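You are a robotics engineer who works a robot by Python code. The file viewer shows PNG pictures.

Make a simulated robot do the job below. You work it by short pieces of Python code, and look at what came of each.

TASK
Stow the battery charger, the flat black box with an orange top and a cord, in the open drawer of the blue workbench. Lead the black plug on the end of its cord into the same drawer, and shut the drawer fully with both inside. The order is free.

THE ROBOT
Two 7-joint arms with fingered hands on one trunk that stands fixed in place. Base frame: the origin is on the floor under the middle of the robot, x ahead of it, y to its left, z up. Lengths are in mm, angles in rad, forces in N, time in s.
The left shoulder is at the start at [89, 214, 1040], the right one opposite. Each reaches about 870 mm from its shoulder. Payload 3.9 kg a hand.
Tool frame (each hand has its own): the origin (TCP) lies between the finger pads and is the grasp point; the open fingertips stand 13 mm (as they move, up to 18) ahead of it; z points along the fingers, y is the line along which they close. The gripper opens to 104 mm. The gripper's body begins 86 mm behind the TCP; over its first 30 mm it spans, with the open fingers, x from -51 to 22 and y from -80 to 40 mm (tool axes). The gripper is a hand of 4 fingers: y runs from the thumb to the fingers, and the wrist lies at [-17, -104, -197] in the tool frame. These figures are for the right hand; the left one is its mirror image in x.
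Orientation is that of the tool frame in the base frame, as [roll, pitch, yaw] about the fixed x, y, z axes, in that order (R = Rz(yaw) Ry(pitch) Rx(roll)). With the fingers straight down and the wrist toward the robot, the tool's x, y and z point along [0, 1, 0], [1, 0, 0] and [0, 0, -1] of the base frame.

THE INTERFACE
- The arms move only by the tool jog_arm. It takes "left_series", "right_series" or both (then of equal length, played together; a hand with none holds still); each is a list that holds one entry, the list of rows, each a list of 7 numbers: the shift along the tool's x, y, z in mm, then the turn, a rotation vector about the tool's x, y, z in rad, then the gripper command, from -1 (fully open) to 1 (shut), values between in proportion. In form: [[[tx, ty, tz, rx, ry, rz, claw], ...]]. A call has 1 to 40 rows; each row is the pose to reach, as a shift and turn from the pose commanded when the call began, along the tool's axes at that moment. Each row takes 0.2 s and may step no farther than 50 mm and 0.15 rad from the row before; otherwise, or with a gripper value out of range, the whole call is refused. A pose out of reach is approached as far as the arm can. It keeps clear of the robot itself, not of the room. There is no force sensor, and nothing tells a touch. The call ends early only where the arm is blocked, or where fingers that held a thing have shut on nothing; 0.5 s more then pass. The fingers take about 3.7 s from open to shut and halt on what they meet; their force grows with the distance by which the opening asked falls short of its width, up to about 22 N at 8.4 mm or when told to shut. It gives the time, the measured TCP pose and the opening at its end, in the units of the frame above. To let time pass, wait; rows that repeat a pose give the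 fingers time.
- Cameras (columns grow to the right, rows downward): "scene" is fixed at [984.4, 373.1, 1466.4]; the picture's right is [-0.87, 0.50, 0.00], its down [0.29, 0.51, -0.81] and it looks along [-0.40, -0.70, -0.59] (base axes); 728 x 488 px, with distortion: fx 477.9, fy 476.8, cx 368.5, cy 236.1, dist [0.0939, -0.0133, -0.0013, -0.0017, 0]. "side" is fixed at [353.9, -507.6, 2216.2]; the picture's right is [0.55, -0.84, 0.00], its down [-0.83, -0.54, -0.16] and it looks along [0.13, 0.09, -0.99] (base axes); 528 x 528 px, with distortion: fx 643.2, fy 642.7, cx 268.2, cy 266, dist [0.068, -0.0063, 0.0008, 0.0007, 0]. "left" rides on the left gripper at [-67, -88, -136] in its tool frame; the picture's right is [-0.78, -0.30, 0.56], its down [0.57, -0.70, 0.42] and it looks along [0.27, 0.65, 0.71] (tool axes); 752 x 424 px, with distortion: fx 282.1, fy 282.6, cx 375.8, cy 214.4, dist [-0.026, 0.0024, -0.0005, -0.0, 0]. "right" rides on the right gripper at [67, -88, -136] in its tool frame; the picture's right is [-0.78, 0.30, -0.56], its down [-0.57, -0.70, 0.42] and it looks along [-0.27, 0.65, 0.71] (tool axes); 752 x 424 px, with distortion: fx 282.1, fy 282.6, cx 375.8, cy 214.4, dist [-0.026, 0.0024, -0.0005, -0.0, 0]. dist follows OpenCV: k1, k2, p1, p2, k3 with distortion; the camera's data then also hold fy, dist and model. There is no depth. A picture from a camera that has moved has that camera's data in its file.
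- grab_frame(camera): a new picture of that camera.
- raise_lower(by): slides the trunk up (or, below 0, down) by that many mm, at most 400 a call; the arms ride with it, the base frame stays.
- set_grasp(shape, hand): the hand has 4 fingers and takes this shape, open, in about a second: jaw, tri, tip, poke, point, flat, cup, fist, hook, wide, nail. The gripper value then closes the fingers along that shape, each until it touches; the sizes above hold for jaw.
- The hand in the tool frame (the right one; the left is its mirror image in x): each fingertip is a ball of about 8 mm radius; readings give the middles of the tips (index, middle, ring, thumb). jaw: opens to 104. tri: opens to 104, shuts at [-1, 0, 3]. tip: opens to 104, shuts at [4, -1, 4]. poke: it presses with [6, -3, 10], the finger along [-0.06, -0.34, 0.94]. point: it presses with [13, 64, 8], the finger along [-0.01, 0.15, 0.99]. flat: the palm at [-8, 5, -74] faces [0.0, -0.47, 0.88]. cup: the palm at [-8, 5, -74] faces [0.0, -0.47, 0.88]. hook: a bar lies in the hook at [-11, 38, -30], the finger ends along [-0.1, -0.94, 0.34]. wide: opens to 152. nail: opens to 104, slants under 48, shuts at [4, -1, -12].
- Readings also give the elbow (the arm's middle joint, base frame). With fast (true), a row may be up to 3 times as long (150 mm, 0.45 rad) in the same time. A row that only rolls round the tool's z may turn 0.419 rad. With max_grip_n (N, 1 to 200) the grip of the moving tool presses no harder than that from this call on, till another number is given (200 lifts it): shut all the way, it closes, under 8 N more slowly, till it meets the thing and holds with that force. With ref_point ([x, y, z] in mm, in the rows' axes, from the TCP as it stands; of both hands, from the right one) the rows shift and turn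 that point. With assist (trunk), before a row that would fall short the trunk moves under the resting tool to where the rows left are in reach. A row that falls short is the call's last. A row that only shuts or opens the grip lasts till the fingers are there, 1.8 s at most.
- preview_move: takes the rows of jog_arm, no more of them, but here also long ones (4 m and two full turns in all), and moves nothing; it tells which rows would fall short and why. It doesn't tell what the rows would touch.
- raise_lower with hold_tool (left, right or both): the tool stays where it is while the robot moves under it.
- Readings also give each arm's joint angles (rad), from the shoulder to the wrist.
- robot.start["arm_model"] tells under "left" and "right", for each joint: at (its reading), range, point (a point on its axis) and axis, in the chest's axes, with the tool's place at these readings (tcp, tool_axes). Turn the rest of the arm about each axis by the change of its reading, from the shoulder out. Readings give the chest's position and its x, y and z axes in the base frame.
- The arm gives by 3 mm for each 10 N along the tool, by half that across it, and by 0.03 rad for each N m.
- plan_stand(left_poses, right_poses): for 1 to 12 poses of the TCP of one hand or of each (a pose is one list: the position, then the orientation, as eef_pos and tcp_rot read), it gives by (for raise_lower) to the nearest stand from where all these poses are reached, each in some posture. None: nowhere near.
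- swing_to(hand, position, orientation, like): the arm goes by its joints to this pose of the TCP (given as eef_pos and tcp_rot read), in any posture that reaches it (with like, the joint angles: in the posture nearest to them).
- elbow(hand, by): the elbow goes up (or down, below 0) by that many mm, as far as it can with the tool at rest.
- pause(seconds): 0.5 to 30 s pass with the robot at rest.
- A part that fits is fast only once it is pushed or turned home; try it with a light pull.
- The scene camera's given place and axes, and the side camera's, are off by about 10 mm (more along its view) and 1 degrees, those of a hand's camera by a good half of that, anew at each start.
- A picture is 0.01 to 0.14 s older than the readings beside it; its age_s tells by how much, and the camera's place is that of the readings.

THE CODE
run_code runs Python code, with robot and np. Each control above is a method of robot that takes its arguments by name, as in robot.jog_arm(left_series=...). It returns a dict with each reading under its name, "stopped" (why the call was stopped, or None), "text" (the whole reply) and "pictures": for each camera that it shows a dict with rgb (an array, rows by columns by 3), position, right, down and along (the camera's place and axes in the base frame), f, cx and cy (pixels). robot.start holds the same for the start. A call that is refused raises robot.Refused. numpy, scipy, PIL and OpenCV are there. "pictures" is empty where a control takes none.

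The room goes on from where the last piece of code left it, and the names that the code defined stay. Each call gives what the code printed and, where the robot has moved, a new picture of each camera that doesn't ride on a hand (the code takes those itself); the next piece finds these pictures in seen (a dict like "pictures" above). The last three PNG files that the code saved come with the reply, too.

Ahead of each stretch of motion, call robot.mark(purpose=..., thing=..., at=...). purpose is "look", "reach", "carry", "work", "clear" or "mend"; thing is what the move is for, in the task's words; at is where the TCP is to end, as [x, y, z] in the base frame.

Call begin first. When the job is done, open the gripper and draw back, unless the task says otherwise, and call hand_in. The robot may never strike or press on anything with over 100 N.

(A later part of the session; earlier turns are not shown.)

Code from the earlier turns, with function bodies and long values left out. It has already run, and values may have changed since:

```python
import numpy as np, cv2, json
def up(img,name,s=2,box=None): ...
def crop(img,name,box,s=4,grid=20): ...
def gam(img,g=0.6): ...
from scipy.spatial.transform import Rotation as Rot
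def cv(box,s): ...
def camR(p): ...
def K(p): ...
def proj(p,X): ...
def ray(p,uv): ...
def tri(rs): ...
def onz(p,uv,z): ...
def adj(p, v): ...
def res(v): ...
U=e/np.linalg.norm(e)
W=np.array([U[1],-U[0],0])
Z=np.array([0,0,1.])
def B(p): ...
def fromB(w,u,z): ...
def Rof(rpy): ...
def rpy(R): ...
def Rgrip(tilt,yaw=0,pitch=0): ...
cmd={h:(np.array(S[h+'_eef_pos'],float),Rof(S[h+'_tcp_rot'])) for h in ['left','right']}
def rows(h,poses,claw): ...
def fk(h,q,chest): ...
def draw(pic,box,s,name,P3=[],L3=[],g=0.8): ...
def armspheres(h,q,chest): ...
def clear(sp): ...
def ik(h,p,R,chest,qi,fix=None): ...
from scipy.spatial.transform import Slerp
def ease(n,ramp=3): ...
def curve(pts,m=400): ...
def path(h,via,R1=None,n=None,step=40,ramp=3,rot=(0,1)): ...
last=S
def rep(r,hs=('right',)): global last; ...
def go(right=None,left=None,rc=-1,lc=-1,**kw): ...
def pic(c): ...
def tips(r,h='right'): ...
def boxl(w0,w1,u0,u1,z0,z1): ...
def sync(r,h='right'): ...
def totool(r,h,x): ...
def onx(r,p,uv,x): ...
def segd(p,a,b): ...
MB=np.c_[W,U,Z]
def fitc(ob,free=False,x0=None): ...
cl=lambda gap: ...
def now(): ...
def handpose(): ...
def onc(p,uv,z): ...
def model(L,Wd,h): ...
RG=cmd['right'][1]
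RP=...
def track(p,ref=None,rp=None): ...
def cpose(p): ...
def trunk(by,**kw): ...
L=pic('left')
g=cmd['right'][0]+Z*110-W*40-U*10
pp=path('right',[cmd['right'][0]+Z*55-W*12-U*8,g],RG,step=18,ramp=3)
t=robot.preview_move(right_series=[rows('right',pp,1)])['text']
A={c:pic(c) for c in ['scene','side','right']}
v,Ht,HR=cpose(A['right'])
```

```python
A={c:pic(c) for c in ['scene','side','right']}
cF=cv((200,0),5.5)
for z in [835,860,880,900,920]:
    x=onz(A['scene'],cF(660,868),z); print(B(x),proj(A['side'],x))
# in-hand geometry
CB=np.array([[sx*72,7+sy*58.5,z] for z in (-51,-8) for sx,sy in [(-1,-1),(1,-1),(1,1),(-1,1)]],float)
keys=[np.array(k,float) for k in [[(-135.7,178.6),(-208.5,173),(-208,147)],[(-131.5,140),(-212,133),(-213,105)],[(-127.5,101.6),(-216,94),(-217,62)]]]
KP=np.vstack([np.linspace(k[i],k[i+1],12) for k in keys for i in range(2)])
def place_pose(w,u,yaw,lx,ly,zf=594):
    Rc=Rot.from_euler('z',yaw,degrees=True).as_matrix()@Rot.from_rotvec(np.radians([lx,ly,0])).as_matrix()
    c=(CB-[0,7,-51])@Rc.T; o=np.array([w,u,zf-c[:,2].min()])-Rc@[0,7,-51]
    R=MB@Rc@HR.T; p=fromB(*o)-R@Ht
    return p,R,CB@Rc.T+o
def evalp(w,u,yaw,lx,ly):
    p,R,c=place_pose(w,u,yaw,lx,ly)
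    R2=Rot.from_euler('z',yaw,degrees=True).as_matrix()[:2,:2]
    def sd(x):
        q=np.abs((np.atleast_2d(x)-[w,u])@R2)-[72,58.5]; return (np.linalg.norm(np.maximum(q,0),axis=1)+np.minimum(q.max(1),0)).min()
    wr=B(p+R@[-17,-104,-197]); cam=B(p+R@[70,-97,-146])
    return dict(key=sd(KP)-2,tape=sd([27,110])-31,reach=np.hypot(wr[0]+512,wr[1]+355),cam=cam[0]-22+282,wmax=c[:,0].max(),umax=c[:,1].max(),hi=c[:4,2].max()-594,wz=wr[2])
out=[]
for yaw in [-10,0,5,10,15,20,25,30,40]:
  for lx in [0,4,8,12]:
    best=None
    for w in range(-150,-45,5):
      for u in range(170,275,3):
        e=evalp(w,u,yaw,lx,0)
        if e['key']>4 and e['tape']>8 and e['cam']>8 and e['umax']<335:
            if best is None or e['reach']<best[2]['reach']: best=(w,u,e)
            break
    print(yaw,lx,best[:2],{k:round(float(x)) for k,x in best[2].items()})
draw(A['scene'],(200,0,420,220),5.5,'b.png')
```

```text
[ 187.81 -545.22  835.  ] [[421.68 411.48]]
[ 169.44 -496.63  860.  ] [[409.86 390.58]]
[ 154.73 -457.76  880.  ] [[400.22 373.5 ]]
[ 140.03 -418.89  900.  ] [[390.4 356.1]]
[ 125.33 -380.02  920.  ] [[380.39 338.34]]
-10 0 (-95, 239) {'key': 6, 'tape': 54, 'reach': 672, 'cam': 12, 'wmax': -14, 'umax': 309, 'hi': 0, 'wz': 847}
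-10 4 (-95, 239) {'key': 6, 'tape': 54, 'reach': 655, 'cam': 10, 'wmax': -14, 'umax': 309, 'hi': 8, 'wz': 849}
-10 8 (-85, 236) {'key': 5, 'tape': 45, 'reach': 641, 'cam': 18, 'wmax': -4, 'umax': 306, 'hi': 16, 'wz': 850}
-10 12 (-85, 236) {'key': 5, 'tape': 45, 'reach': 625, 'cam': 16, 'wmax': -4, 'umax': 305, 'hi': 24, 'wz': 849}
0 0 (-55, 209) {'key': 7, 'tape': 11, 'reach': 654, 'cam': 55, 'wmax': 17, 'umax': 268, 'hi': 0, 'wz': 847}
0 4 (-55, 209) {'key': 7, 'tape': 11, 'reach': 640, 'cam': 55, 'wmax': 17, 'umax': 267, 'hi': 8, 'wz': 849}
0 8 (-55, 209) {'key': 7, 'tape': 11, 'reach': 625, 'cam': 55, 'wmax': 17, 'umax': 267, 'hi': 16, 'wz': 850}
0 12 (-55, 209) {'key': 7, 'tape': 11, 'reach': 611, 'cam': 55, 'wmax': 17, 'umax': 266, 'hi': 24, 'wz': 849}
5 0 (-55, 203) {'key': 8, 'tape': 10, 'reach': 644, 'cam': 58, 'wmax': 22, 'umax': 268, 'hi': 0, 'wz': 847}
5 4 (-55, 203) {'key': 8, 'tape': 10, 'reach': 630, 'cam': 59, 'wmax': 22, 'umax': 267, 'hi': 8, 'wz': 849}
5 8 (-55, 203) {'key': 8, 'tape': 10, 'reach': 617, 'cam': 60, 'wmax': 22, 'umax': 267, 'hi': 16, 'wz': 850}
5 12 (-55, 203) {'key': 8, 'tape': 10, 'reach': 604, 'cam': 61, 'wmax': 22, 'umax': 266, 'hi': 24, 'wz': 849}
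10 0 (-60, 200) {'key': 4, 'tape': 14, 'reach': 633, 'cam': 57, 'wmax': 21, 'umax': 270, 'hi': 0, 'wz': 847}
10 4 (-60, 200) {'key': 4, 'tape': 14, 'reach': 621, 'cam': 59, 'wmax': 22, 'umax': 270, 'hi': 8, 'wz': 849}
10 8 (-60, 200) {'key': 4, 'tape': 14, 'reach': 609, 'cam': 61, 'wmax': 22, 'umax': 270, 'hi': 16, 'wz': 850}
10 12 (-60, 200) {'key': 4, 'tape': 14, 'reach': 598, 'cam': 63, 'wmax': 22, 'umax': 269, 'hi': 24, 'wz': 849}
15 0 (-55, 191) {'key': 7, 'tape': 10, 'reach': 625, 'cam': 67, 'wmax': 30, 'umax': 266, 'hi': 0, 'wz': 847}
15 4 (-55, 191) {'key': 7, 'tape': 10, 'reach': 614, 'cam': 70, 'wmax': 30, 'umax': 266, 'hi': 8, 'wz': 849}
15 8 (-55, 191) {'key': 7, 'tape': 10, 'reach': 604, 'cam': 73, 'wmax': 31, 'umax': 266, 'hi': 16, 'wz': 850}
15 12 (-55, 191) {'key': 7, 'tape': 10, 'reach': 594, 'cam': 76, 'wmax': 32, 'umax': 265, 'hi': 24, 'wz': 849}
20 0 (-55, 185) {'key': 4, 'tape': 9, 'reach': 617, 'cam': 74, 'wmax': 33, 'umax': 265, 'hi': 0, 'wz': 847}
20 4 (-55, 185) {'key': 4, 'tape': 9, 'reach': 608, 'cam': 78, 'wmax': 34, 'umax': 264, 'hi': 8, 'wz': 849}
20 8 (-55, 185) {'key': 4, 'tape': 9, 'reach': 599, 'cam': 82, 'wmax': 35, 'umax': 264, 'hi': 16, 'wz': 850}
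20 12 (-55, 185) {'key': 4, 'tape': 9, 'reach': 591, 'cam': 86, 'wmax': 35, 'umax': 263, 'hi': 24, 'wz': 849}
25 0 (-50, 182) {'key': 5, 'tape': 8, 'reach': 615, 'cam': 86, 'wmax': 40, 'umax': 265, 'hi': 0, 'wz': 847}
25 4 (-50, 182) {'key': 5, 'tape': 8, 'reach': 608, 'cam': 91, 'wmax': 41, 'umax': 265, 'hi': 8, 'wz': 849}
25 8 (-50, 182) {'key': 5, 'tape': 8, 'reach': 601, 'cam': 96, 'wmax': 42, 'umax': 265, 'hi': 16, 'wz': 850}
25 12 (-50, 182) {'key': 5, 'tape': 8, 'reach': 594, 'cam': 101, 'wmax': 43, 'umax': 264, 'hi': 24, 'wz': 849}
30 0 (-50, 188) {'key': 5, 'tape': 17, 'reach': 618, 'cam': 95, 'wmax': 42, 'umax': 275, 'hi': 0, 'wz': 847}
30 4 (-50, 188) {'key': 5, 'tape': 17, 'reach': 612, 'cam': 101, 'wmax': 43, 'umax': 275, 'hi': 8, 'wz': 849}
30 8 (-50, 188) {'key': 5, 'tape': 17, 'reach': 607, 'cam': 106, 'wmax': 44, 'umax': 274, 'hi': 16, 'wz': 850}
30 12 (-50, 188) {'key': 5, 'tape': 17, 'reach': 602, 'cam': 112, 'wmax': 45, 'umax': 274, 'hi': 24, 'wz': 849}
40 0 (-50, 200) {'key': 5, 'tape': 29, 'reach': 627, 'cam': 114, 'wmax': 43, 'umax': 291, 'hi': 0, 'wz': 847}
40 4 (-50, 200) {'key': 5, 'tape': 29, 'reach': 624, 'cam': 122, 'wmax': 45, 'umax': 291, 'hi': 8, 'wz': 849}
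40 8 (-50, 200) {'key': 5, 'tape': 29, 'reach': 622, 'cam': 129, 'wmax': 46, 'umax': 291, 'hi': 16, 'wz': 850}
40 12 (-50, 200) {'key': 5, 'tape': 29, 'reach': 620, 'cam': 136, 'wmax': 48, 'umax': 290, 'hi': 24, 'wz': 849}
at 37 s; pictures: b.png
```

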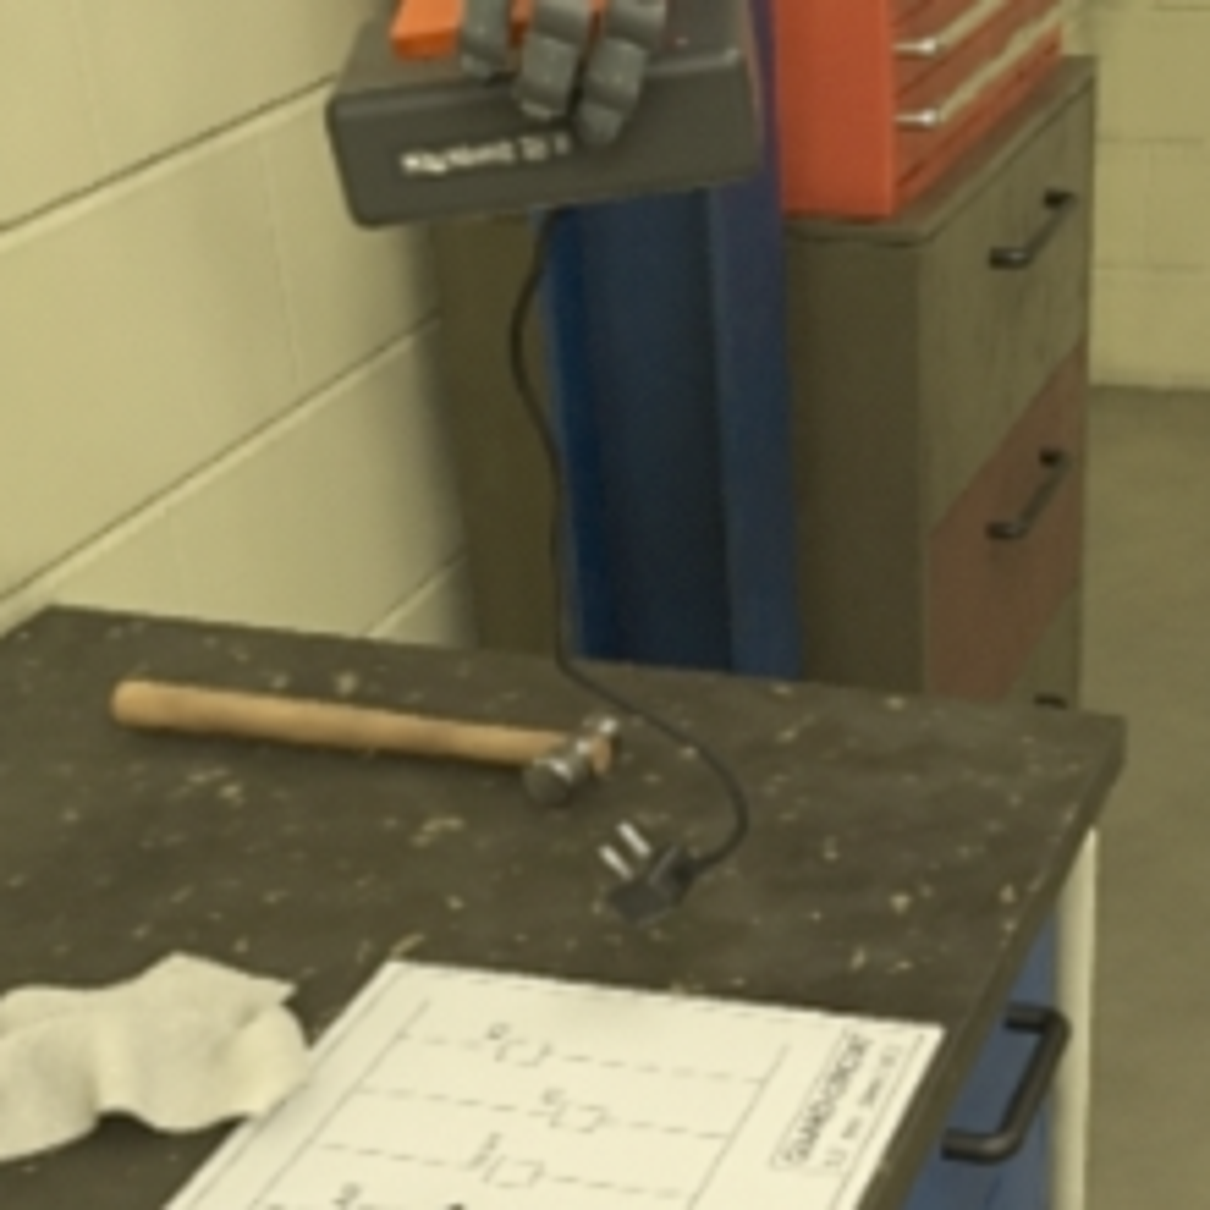

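```python
def hang_pose(w,u,ze,yaw,lx=0,ly=3,off=35):
    # TCP pose that puts the hanging line at (w,u), cord exit at height ze
    Rc=Rot.from_euler('z',yaw,degrees=True).as_matrix()@Rot.from_rotvec(np.radians([lx,ly,0])).as_matrix()
    o=np.array([w,u,ze])-Rc@[0,-51.5,-47]-Rot.from_euler('z',yaw,degrees=True).apply([0,-off,0])
    R=MB@Rc@HR.T; return fromB(*o)-R@Ht,R
def reach(p,R): wr=B(p+R@[-17,-104,-197]); return round(float(np.hypot(wr[0]+512,wr[1]+355))),round(float(wr[2]))
ok=False
for yaw,lx,u in [(50,4,245),(55,4,245),(60,4,245),(60,4,235),(60,6,225)]:
    p,R=hang_pose(-205,u,1180,yaw,lx,3); print(yaw,B(p),reach(p,R))
    if reach(p,R)[0]>612: continue
    p0=cmd['right'][0]
    pp=path('right',[p0+(p-p0)*0.15+Z*45,p0+(p-p0)*0.55+Z*60,p],R,step=40,ramp=6)
    t=robot.preview_move(right_series=[rows('right',pp,1)])['text']; print(len(pp),t)
    if 'every row' in t: ok=True; break
assert ok
robot.mark(purpose='carry',thing='battery charger and its plug',at=[float(x) for x in p])
r=go(right=pp,rc=1)
A={c:pic(c) for c in ['scene','side','left','right']}
v,Ht,HR=cpose(A['right'])
print([(HR.T@(np.array(t)-Ht)).round(1) for t in last['right_fingertips']])
crop(gam(A['scene']['rgb'],.8),'a.png',(230,100,630,488),3)
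crop(gam(A['side']['rgb'],.8),'b.png',(0,0,300,260),4)
crop(gam(A['left']['rgb'],.8),'c.png',(400,0,752,300),3.5)
```

```text
50 [-308.52  309.54 1231.32] (612, 1435)
24 every row is in reach
right fingertips at the last pose, as now bent (base frame): [[689.0, 153.0, 1218.0], [709.0, 154.0, 1226.0], [727.0, 152.0, 1239.0], [703.0, 84.0, 1237.0]]
t 43.8 stopped None chest [1.6, 0.0, 1283.2]
right [ 698.2  120.8 1231.3] bench [-308.97  309.84 1231.3 ] err [-0.11  0.53 -0.02] [ 0.18  0.33 -0.08] gap 50.7 q [1.773, 0.176, -1.087, 0.319, -1.375, 1.264, 1.852] elbow [362.9, -137.3, 1357.5]
  tips [[10.2, 36.0, 4.0], [-11.0, 34.8, 4.7], [-31.7, 28.9, 0.7], [-1.9, -37.0, 3.0]] 
  bench [[-339.0, 327.0, 1217.0], [-326.0, 342.0, 1225.0], [-311.0, 352.0, 1237.0], [-280.0, 287.0, 1236.0]]
shift px {'t1': [0.6, -3.5], 't4': [-2.3, -6.2], 'b1': [0.5, -3.7], 'b4': [-2.4, -6.3], 'led': [2.1, -2.4], 'p1': [-1.1, -2.9], 'p4': [-1.7, -3.8], 'p3': [-3.1, -3.0]}
orange top centre [-266.43  300.2  1230.83] rot deg [ 1.6   5.77 49.02] step 8.042632636705797 res 1.9900660158464234
in hand [-16.58 -35.82  15.23] [-164.77  -25.95  176.44]
[array([-24.9,  70.9, -18.9]), array([ -5.7,  70.7, -10. ]), array([10.8, 67.1,  3.9]), array([-18.6,   0.9,   4.5])]
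at 45 s; pictures: scene, side, a.png, b.png, c.png
```

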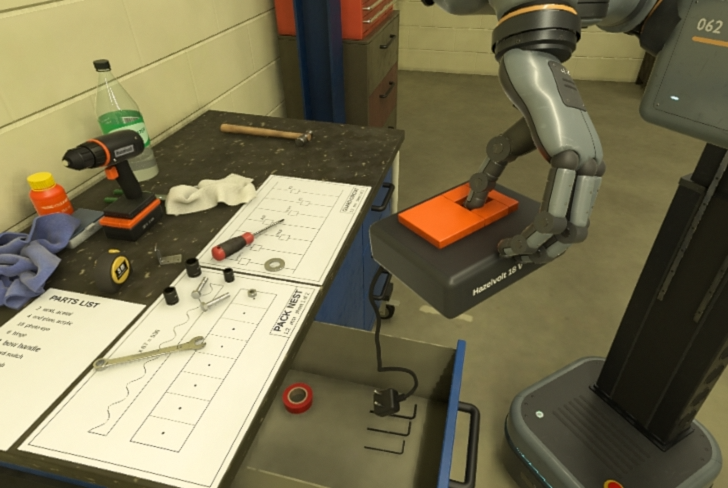

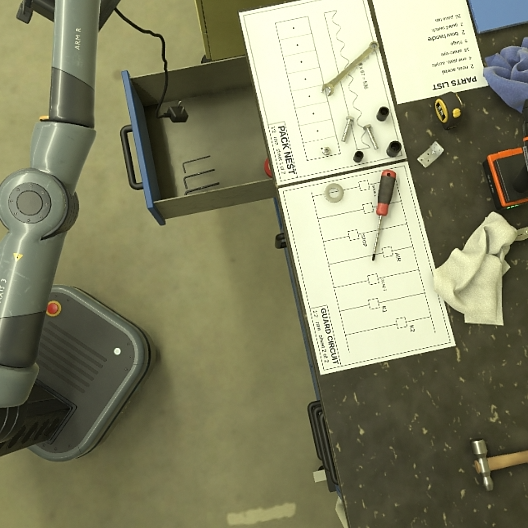

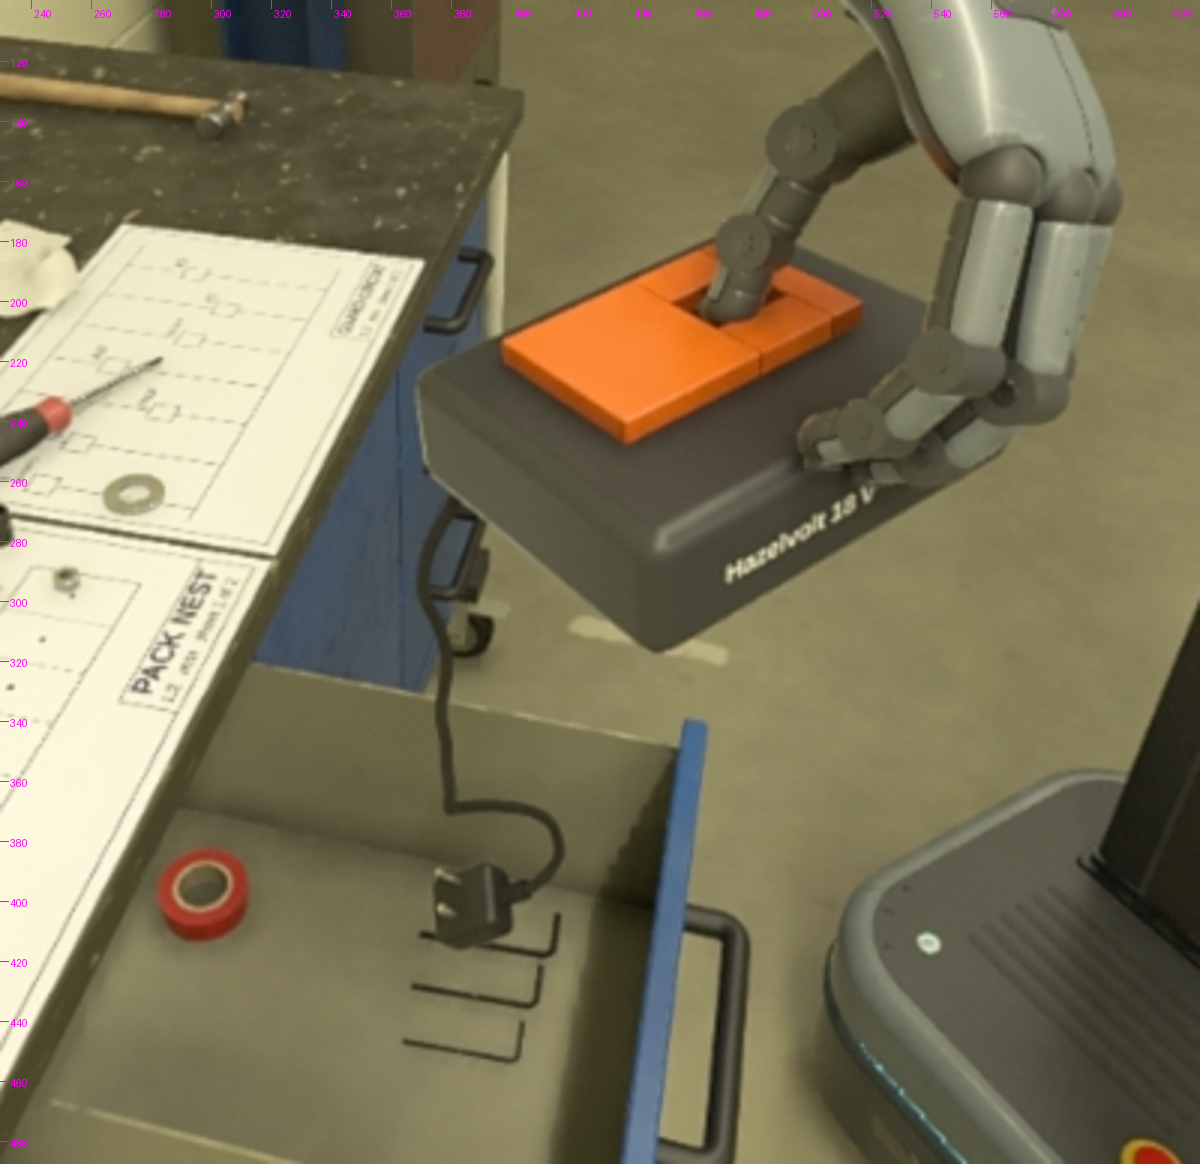

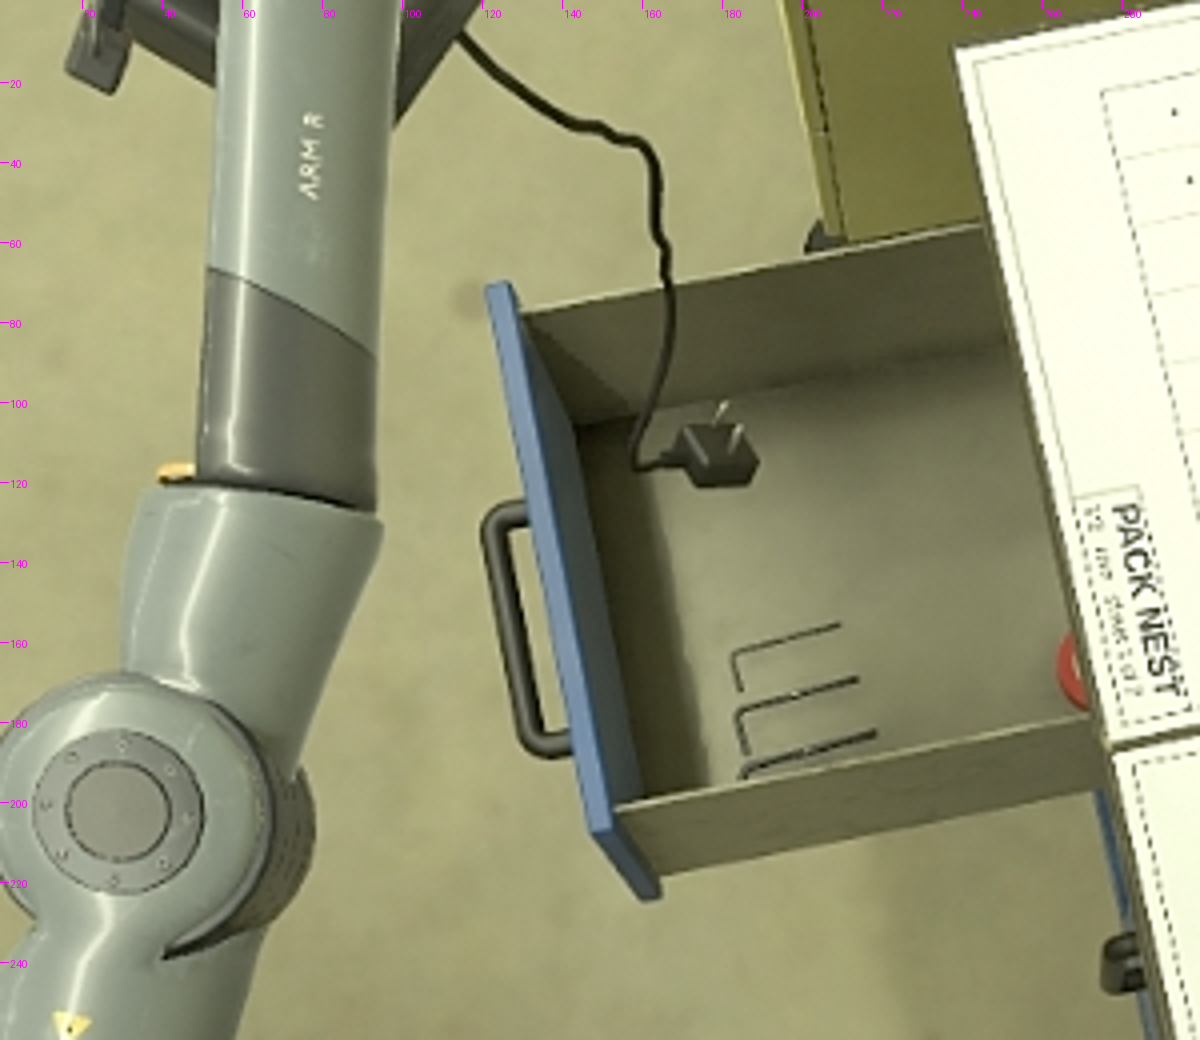

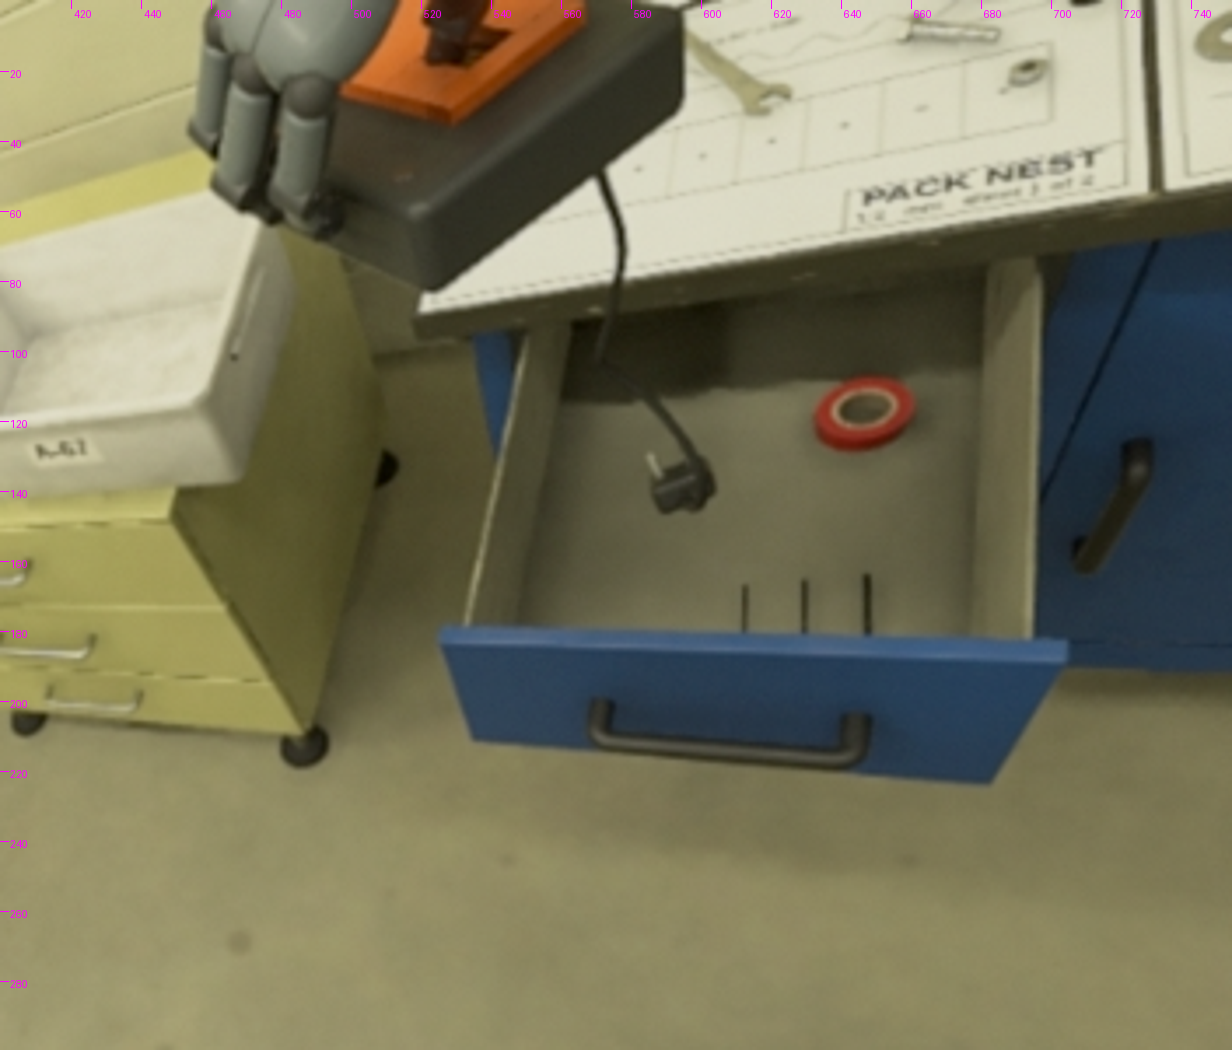

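```python
c1=cv((230,100),3); s1=cv((0,0),4)
pl=B(tri([ray(A['scene'],c1(474,905)),ray(A['side'],s1(717,456))])); hk=B(tri([ray(A['scene'],c1(560,855)),ray(A['side'],s1(634,460))]))
print(pl,hk)
assert -235<pl[0]<-160 and 215<pl[1]<300 and hk[0]>-274 and 780<pl[2]<860
by=-(pl[2]-22-594)
robot.mark(purpose='carry',thing='black plug',at=[float(x) for x in cmd['right'][0]+Z*by])
r=trunk(by)
def look():
    global A,v,Ht,HR
    A={c:pic(c) for c in ['scene','side','left','right']}
    v,Ht,HR=cpose(A['right'])
    print([(HR.T@(np.array(t)-Ht)).round(1) for t in last['right_fingertips']])
    crop(gam(A['scene']['rgb'],.8),'a.png',(220,200,560,488),3.5)
    crop(gam(A['side']['rgb'],.8),'b.png',(60,20,300,240),4.5)
    crop(gam(A['right']['rgb'],.8),'c.png',(0,0,560,424),2.5)
look()
```

```text
[-184.96  218.48  805.47] [-228.11  208.11  847.36]
t 48.0 stopped None chest [0.4, -0.2, 1093.4]
right [ 697.8  120.7 1041.8] bench [-309.18  309.49 1041.8 ] err [-0.51  0.43 -0.05] [-0.14  0.28 -0.02] gap 50.5 q [1.768, 0.176, -1.058, 0.325, -1.403, 1.269, 1.854] elbow [365.3, -135.7, 1165.4]
  tips [[10.2, 36.0, 4.0], [-11.0, 34.8, 4.7], [-31.9, 28.4, 0.0], [-1.9, -37.0, 3.0]] 
  bench [[-339.0, 327.0, 1028.0], [-326.0, 342.0, 1035.0], [-311.0, 352.0, 1049.0], [-280.0, 286.0, 1046.0]]
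shift px {'t1': [1.4, -2.4], 't4': [-0.4, -4.4], 'b1': [1.4, -2.7], 'b4': [-0.5, -4.4], 'led': [2.5, -1.9], 'p1': [-2.0, 2.0], 'p4': [-0.5, -2.6], 'p3': [-1.9, -2.3]}
orange top centre [-266.81  300.7  1040.65] rot deg [ 2.16  6.15 50.02] step 8.035530989188993 res 3.936181644773228
in hand [-17.71 -35.49  16.05] [-163.73  -25.83  175.42]
[array([-25.2,  70.9, -19.4]), array([ -5.9,  70.5, -10.4]), array([10.3, 66.4,  4.4]), array([-20. ,   1.1,   4.7])]
at 48 s; pictures: scene, side, a.png, b.png, c.png
```

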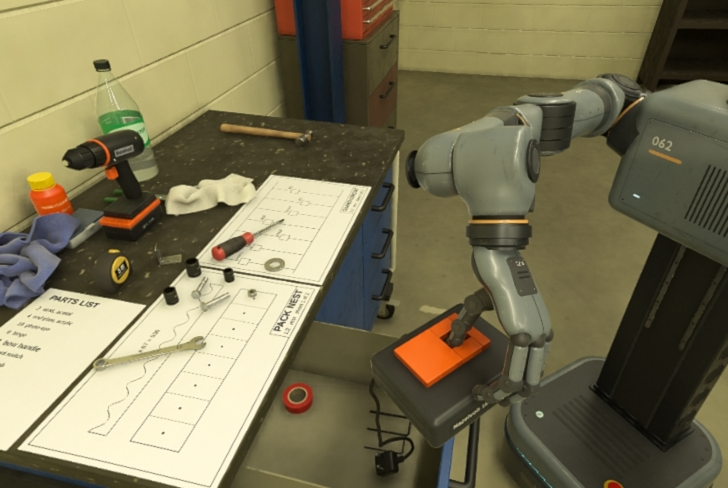

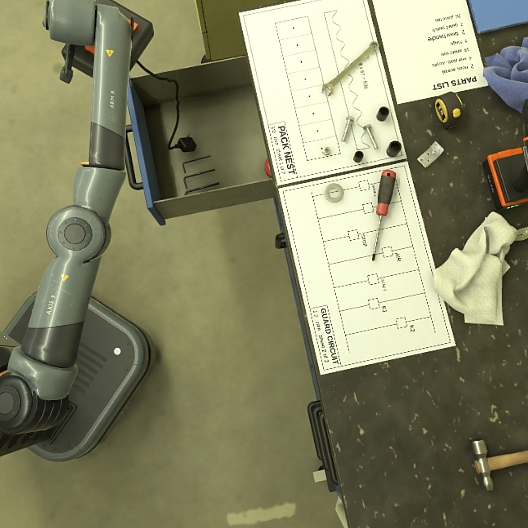

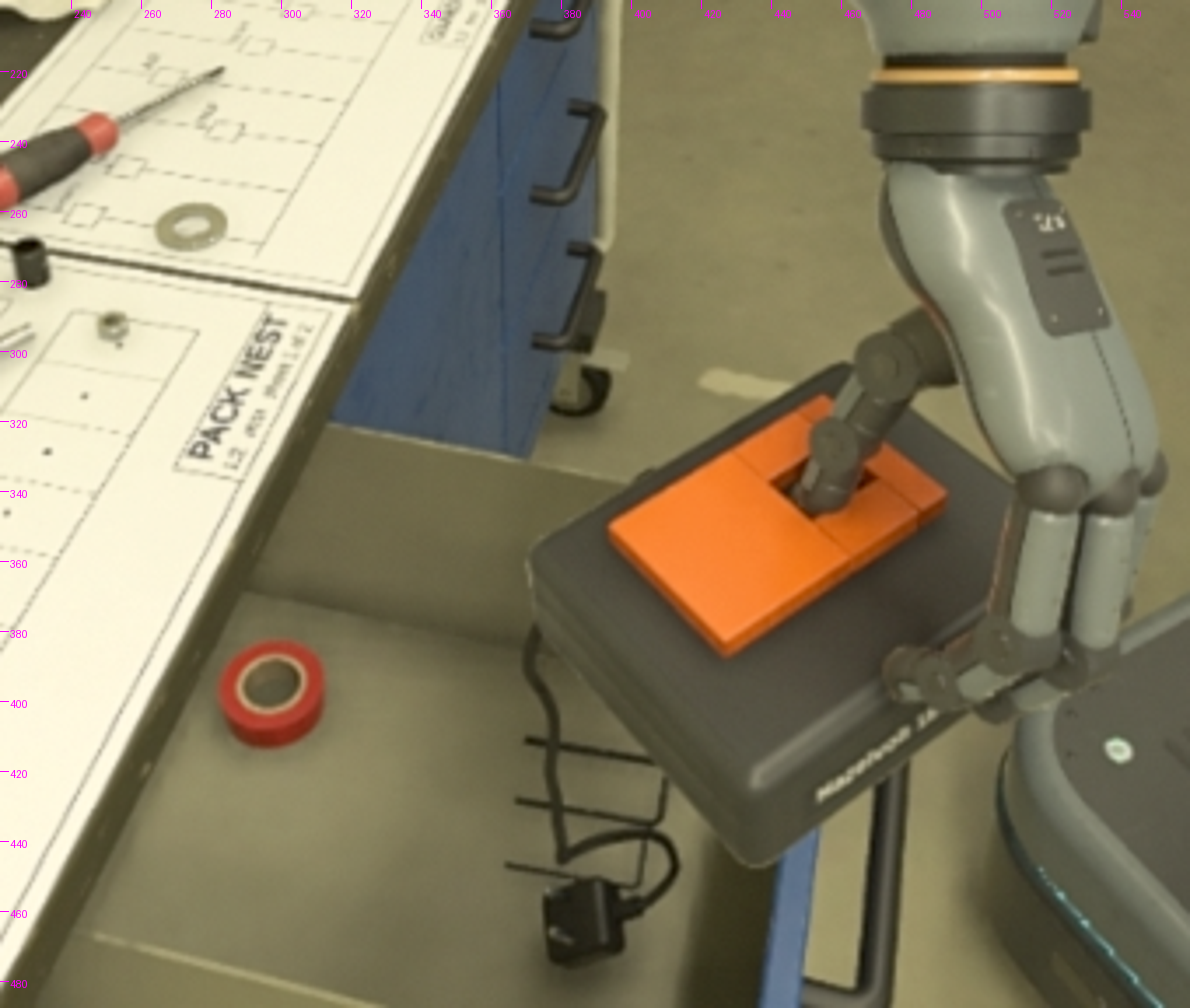

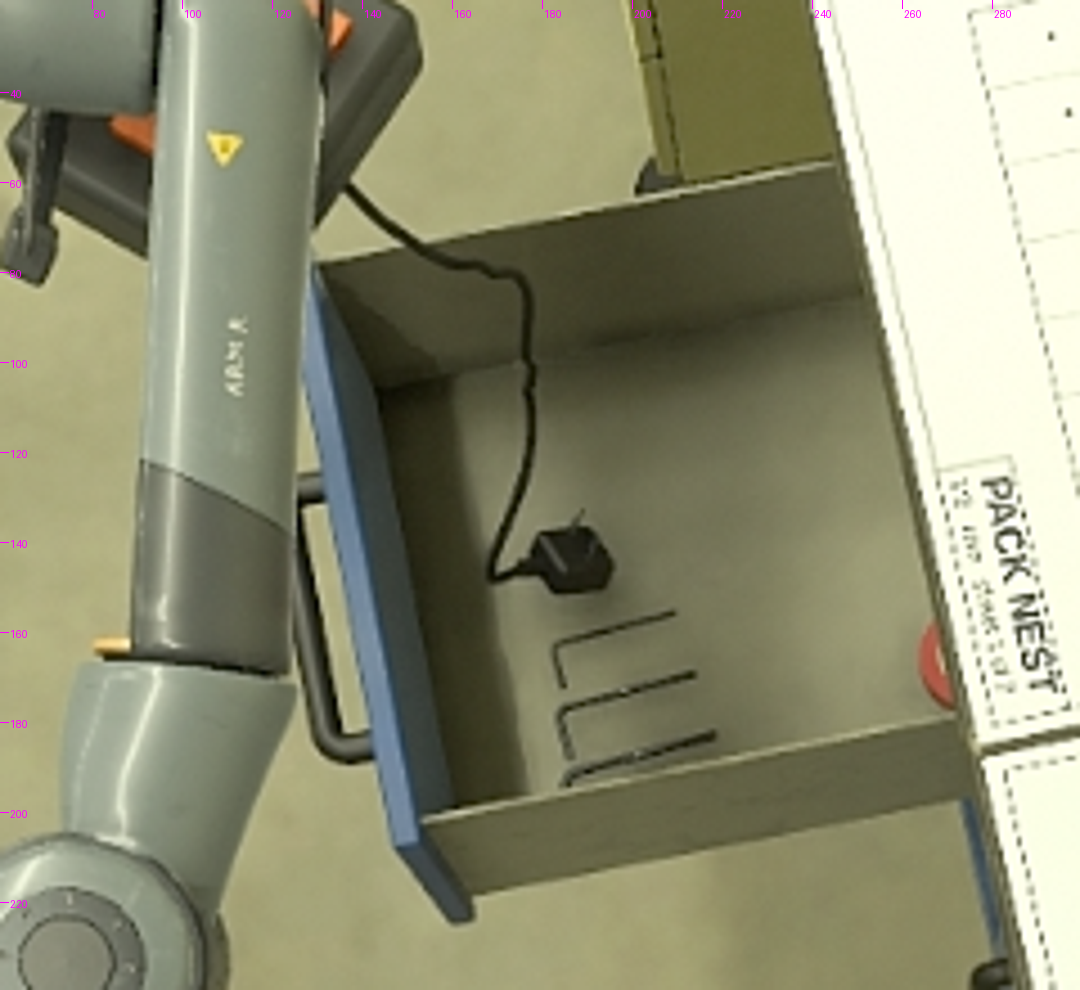

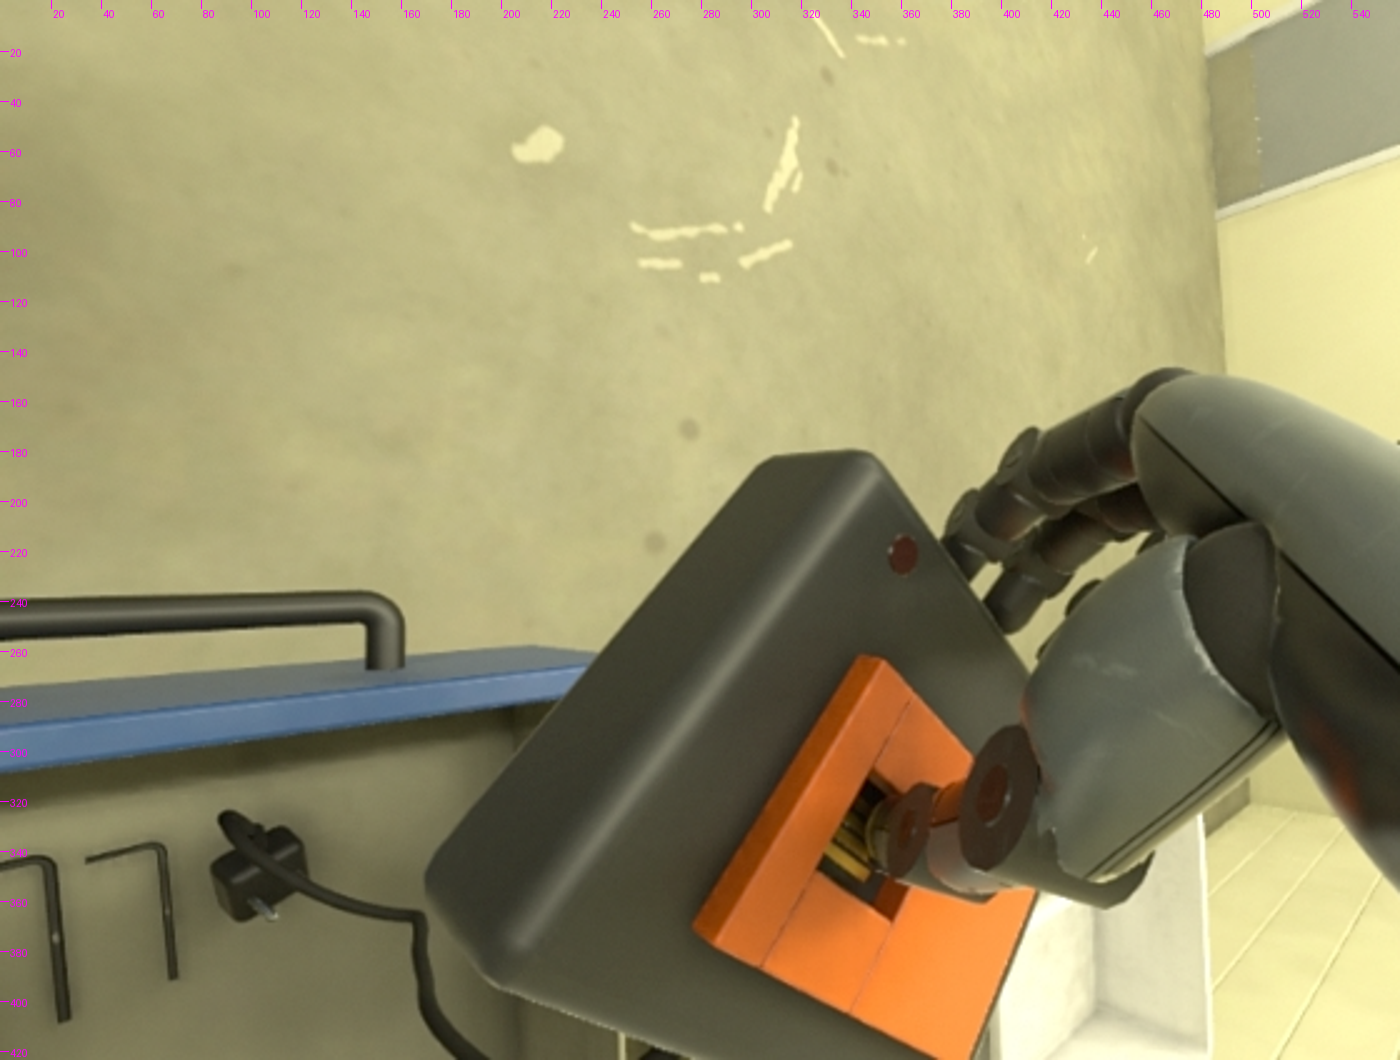

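```python
HRs,Hts=HR.copy(),Ht.copy()
def exit_pose(w,u,z,yaw,lx,ly): return hang_pose(w,u,z,yaw,lx,ly,0)
ex0=B(cmd['right'][0]+cmd['right'][1]@(Ht+HR@[0,-51.5,-47])); print(ex0)
pe,Re=exit_pose(-97,153,815,15,2,2)
c,L=curve([ex0,ex0+[0,-5,-45],[-215,175,905],[-125,153,850],[-97,153,815]])
sl=Slerp([0,1],Rot.from_matrix([cmd['right'][1],Re])); pp=[]
for s in ease(26,4):
    e=np.array([np.interp(s*L[-1],L,c[:,i]) for i in range(3)]); k=np.clip((s-.1)/.7,0,1); R=sl(k*k*(3-2*k)).as_matrix()
    pp.append((fromB(*e)-R@(Ht+HR@[0,-51.5,-47]),R))
print([reach(*x)[0] for x in pp])
t=robot.preview_move(right_series=[rows('right',pp,1)])['text']; print(t); assert 'every row' in t
robot.mark(purpose='carry',thing='battery charger',at=[float(x) for x in pe])
r=go(right=pp,rc=1)
look(); print(clear(armspheres('right',r['right_joint angles'],r['chest position'])))
```

```text
[-232.23  267.5   989.64]
[612, 612, 610, 606, 601, 595, 589, 582, 575, 569, 565, 563, 563, 565, 568, 573, 578, 583, 587, 590, 594, 597, 601, 604, 605, 606]
every row is in reach
right fingertips at the last pose, as now bent (base frame): [[779.0, -22.0, 847.0], [795.0, -31.0, 856.0], [808.0, -44.0, 870.0], [750.0, -86.0, 869.0]]
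t 54.4 stopped None chest [0.6, -0.3, 1093.5]
right [768.9 -54.4 862.8] bench [-136.11  233.58  862.8 ] err [ 1.82 -0.42 -0.32] [ 0.23  0.26 -0.24] gap 50.8 q [1.471, 0.445, -1.311, 0.586, -1.613, 0.929, 2.398] elbow [378.8, -238.9, 1095.5]
  tips [[10.2, 36.0, 4.0], [-11.0, 34.8, 4.7], [-32.2, 28.7, 1.6], [-1.9, -37.0, 3.0]] 
  bench [[-150.0, 265.0, 847.0], [-131.0, 269.0, 855.0], [-113.0, 270.0, 868.0], [-126.0, 198.0, 869.0]]
shift px {'t1': [1.9, -2.7], 't4': [0.1, -4.6], 'b1': [1.9, -2.9], 'b4': [-0.1, -4.7], 'led': [2.9, -1.9], 'p1': [0.2, -2.1], 'p4': [-0.0, -2.9], 'p3': [-2.2, -2.7]}
orange top centre [-107.66  199.51  863.42] rot deg [ 0.47  3.31 14.45] step 8.02459803696859 res 1.8909710291327428
in hand [-17.21 -35.56  15.65] [-164.86  -26.93  175.87]
[array([-25.1,  70.9, -18.8]), array([-6. , 70.6, -9.5]), array([11.1, 66.4,  4.2]), array([-19.4,   0.8,   4.3])]
{'rwall': (223, 17), 'lwall': (251, 2), 'front': (195, 17), 'top': (209, 2)}
at 54 s; pictures: scene, side, a.png, b.png, c.png
```

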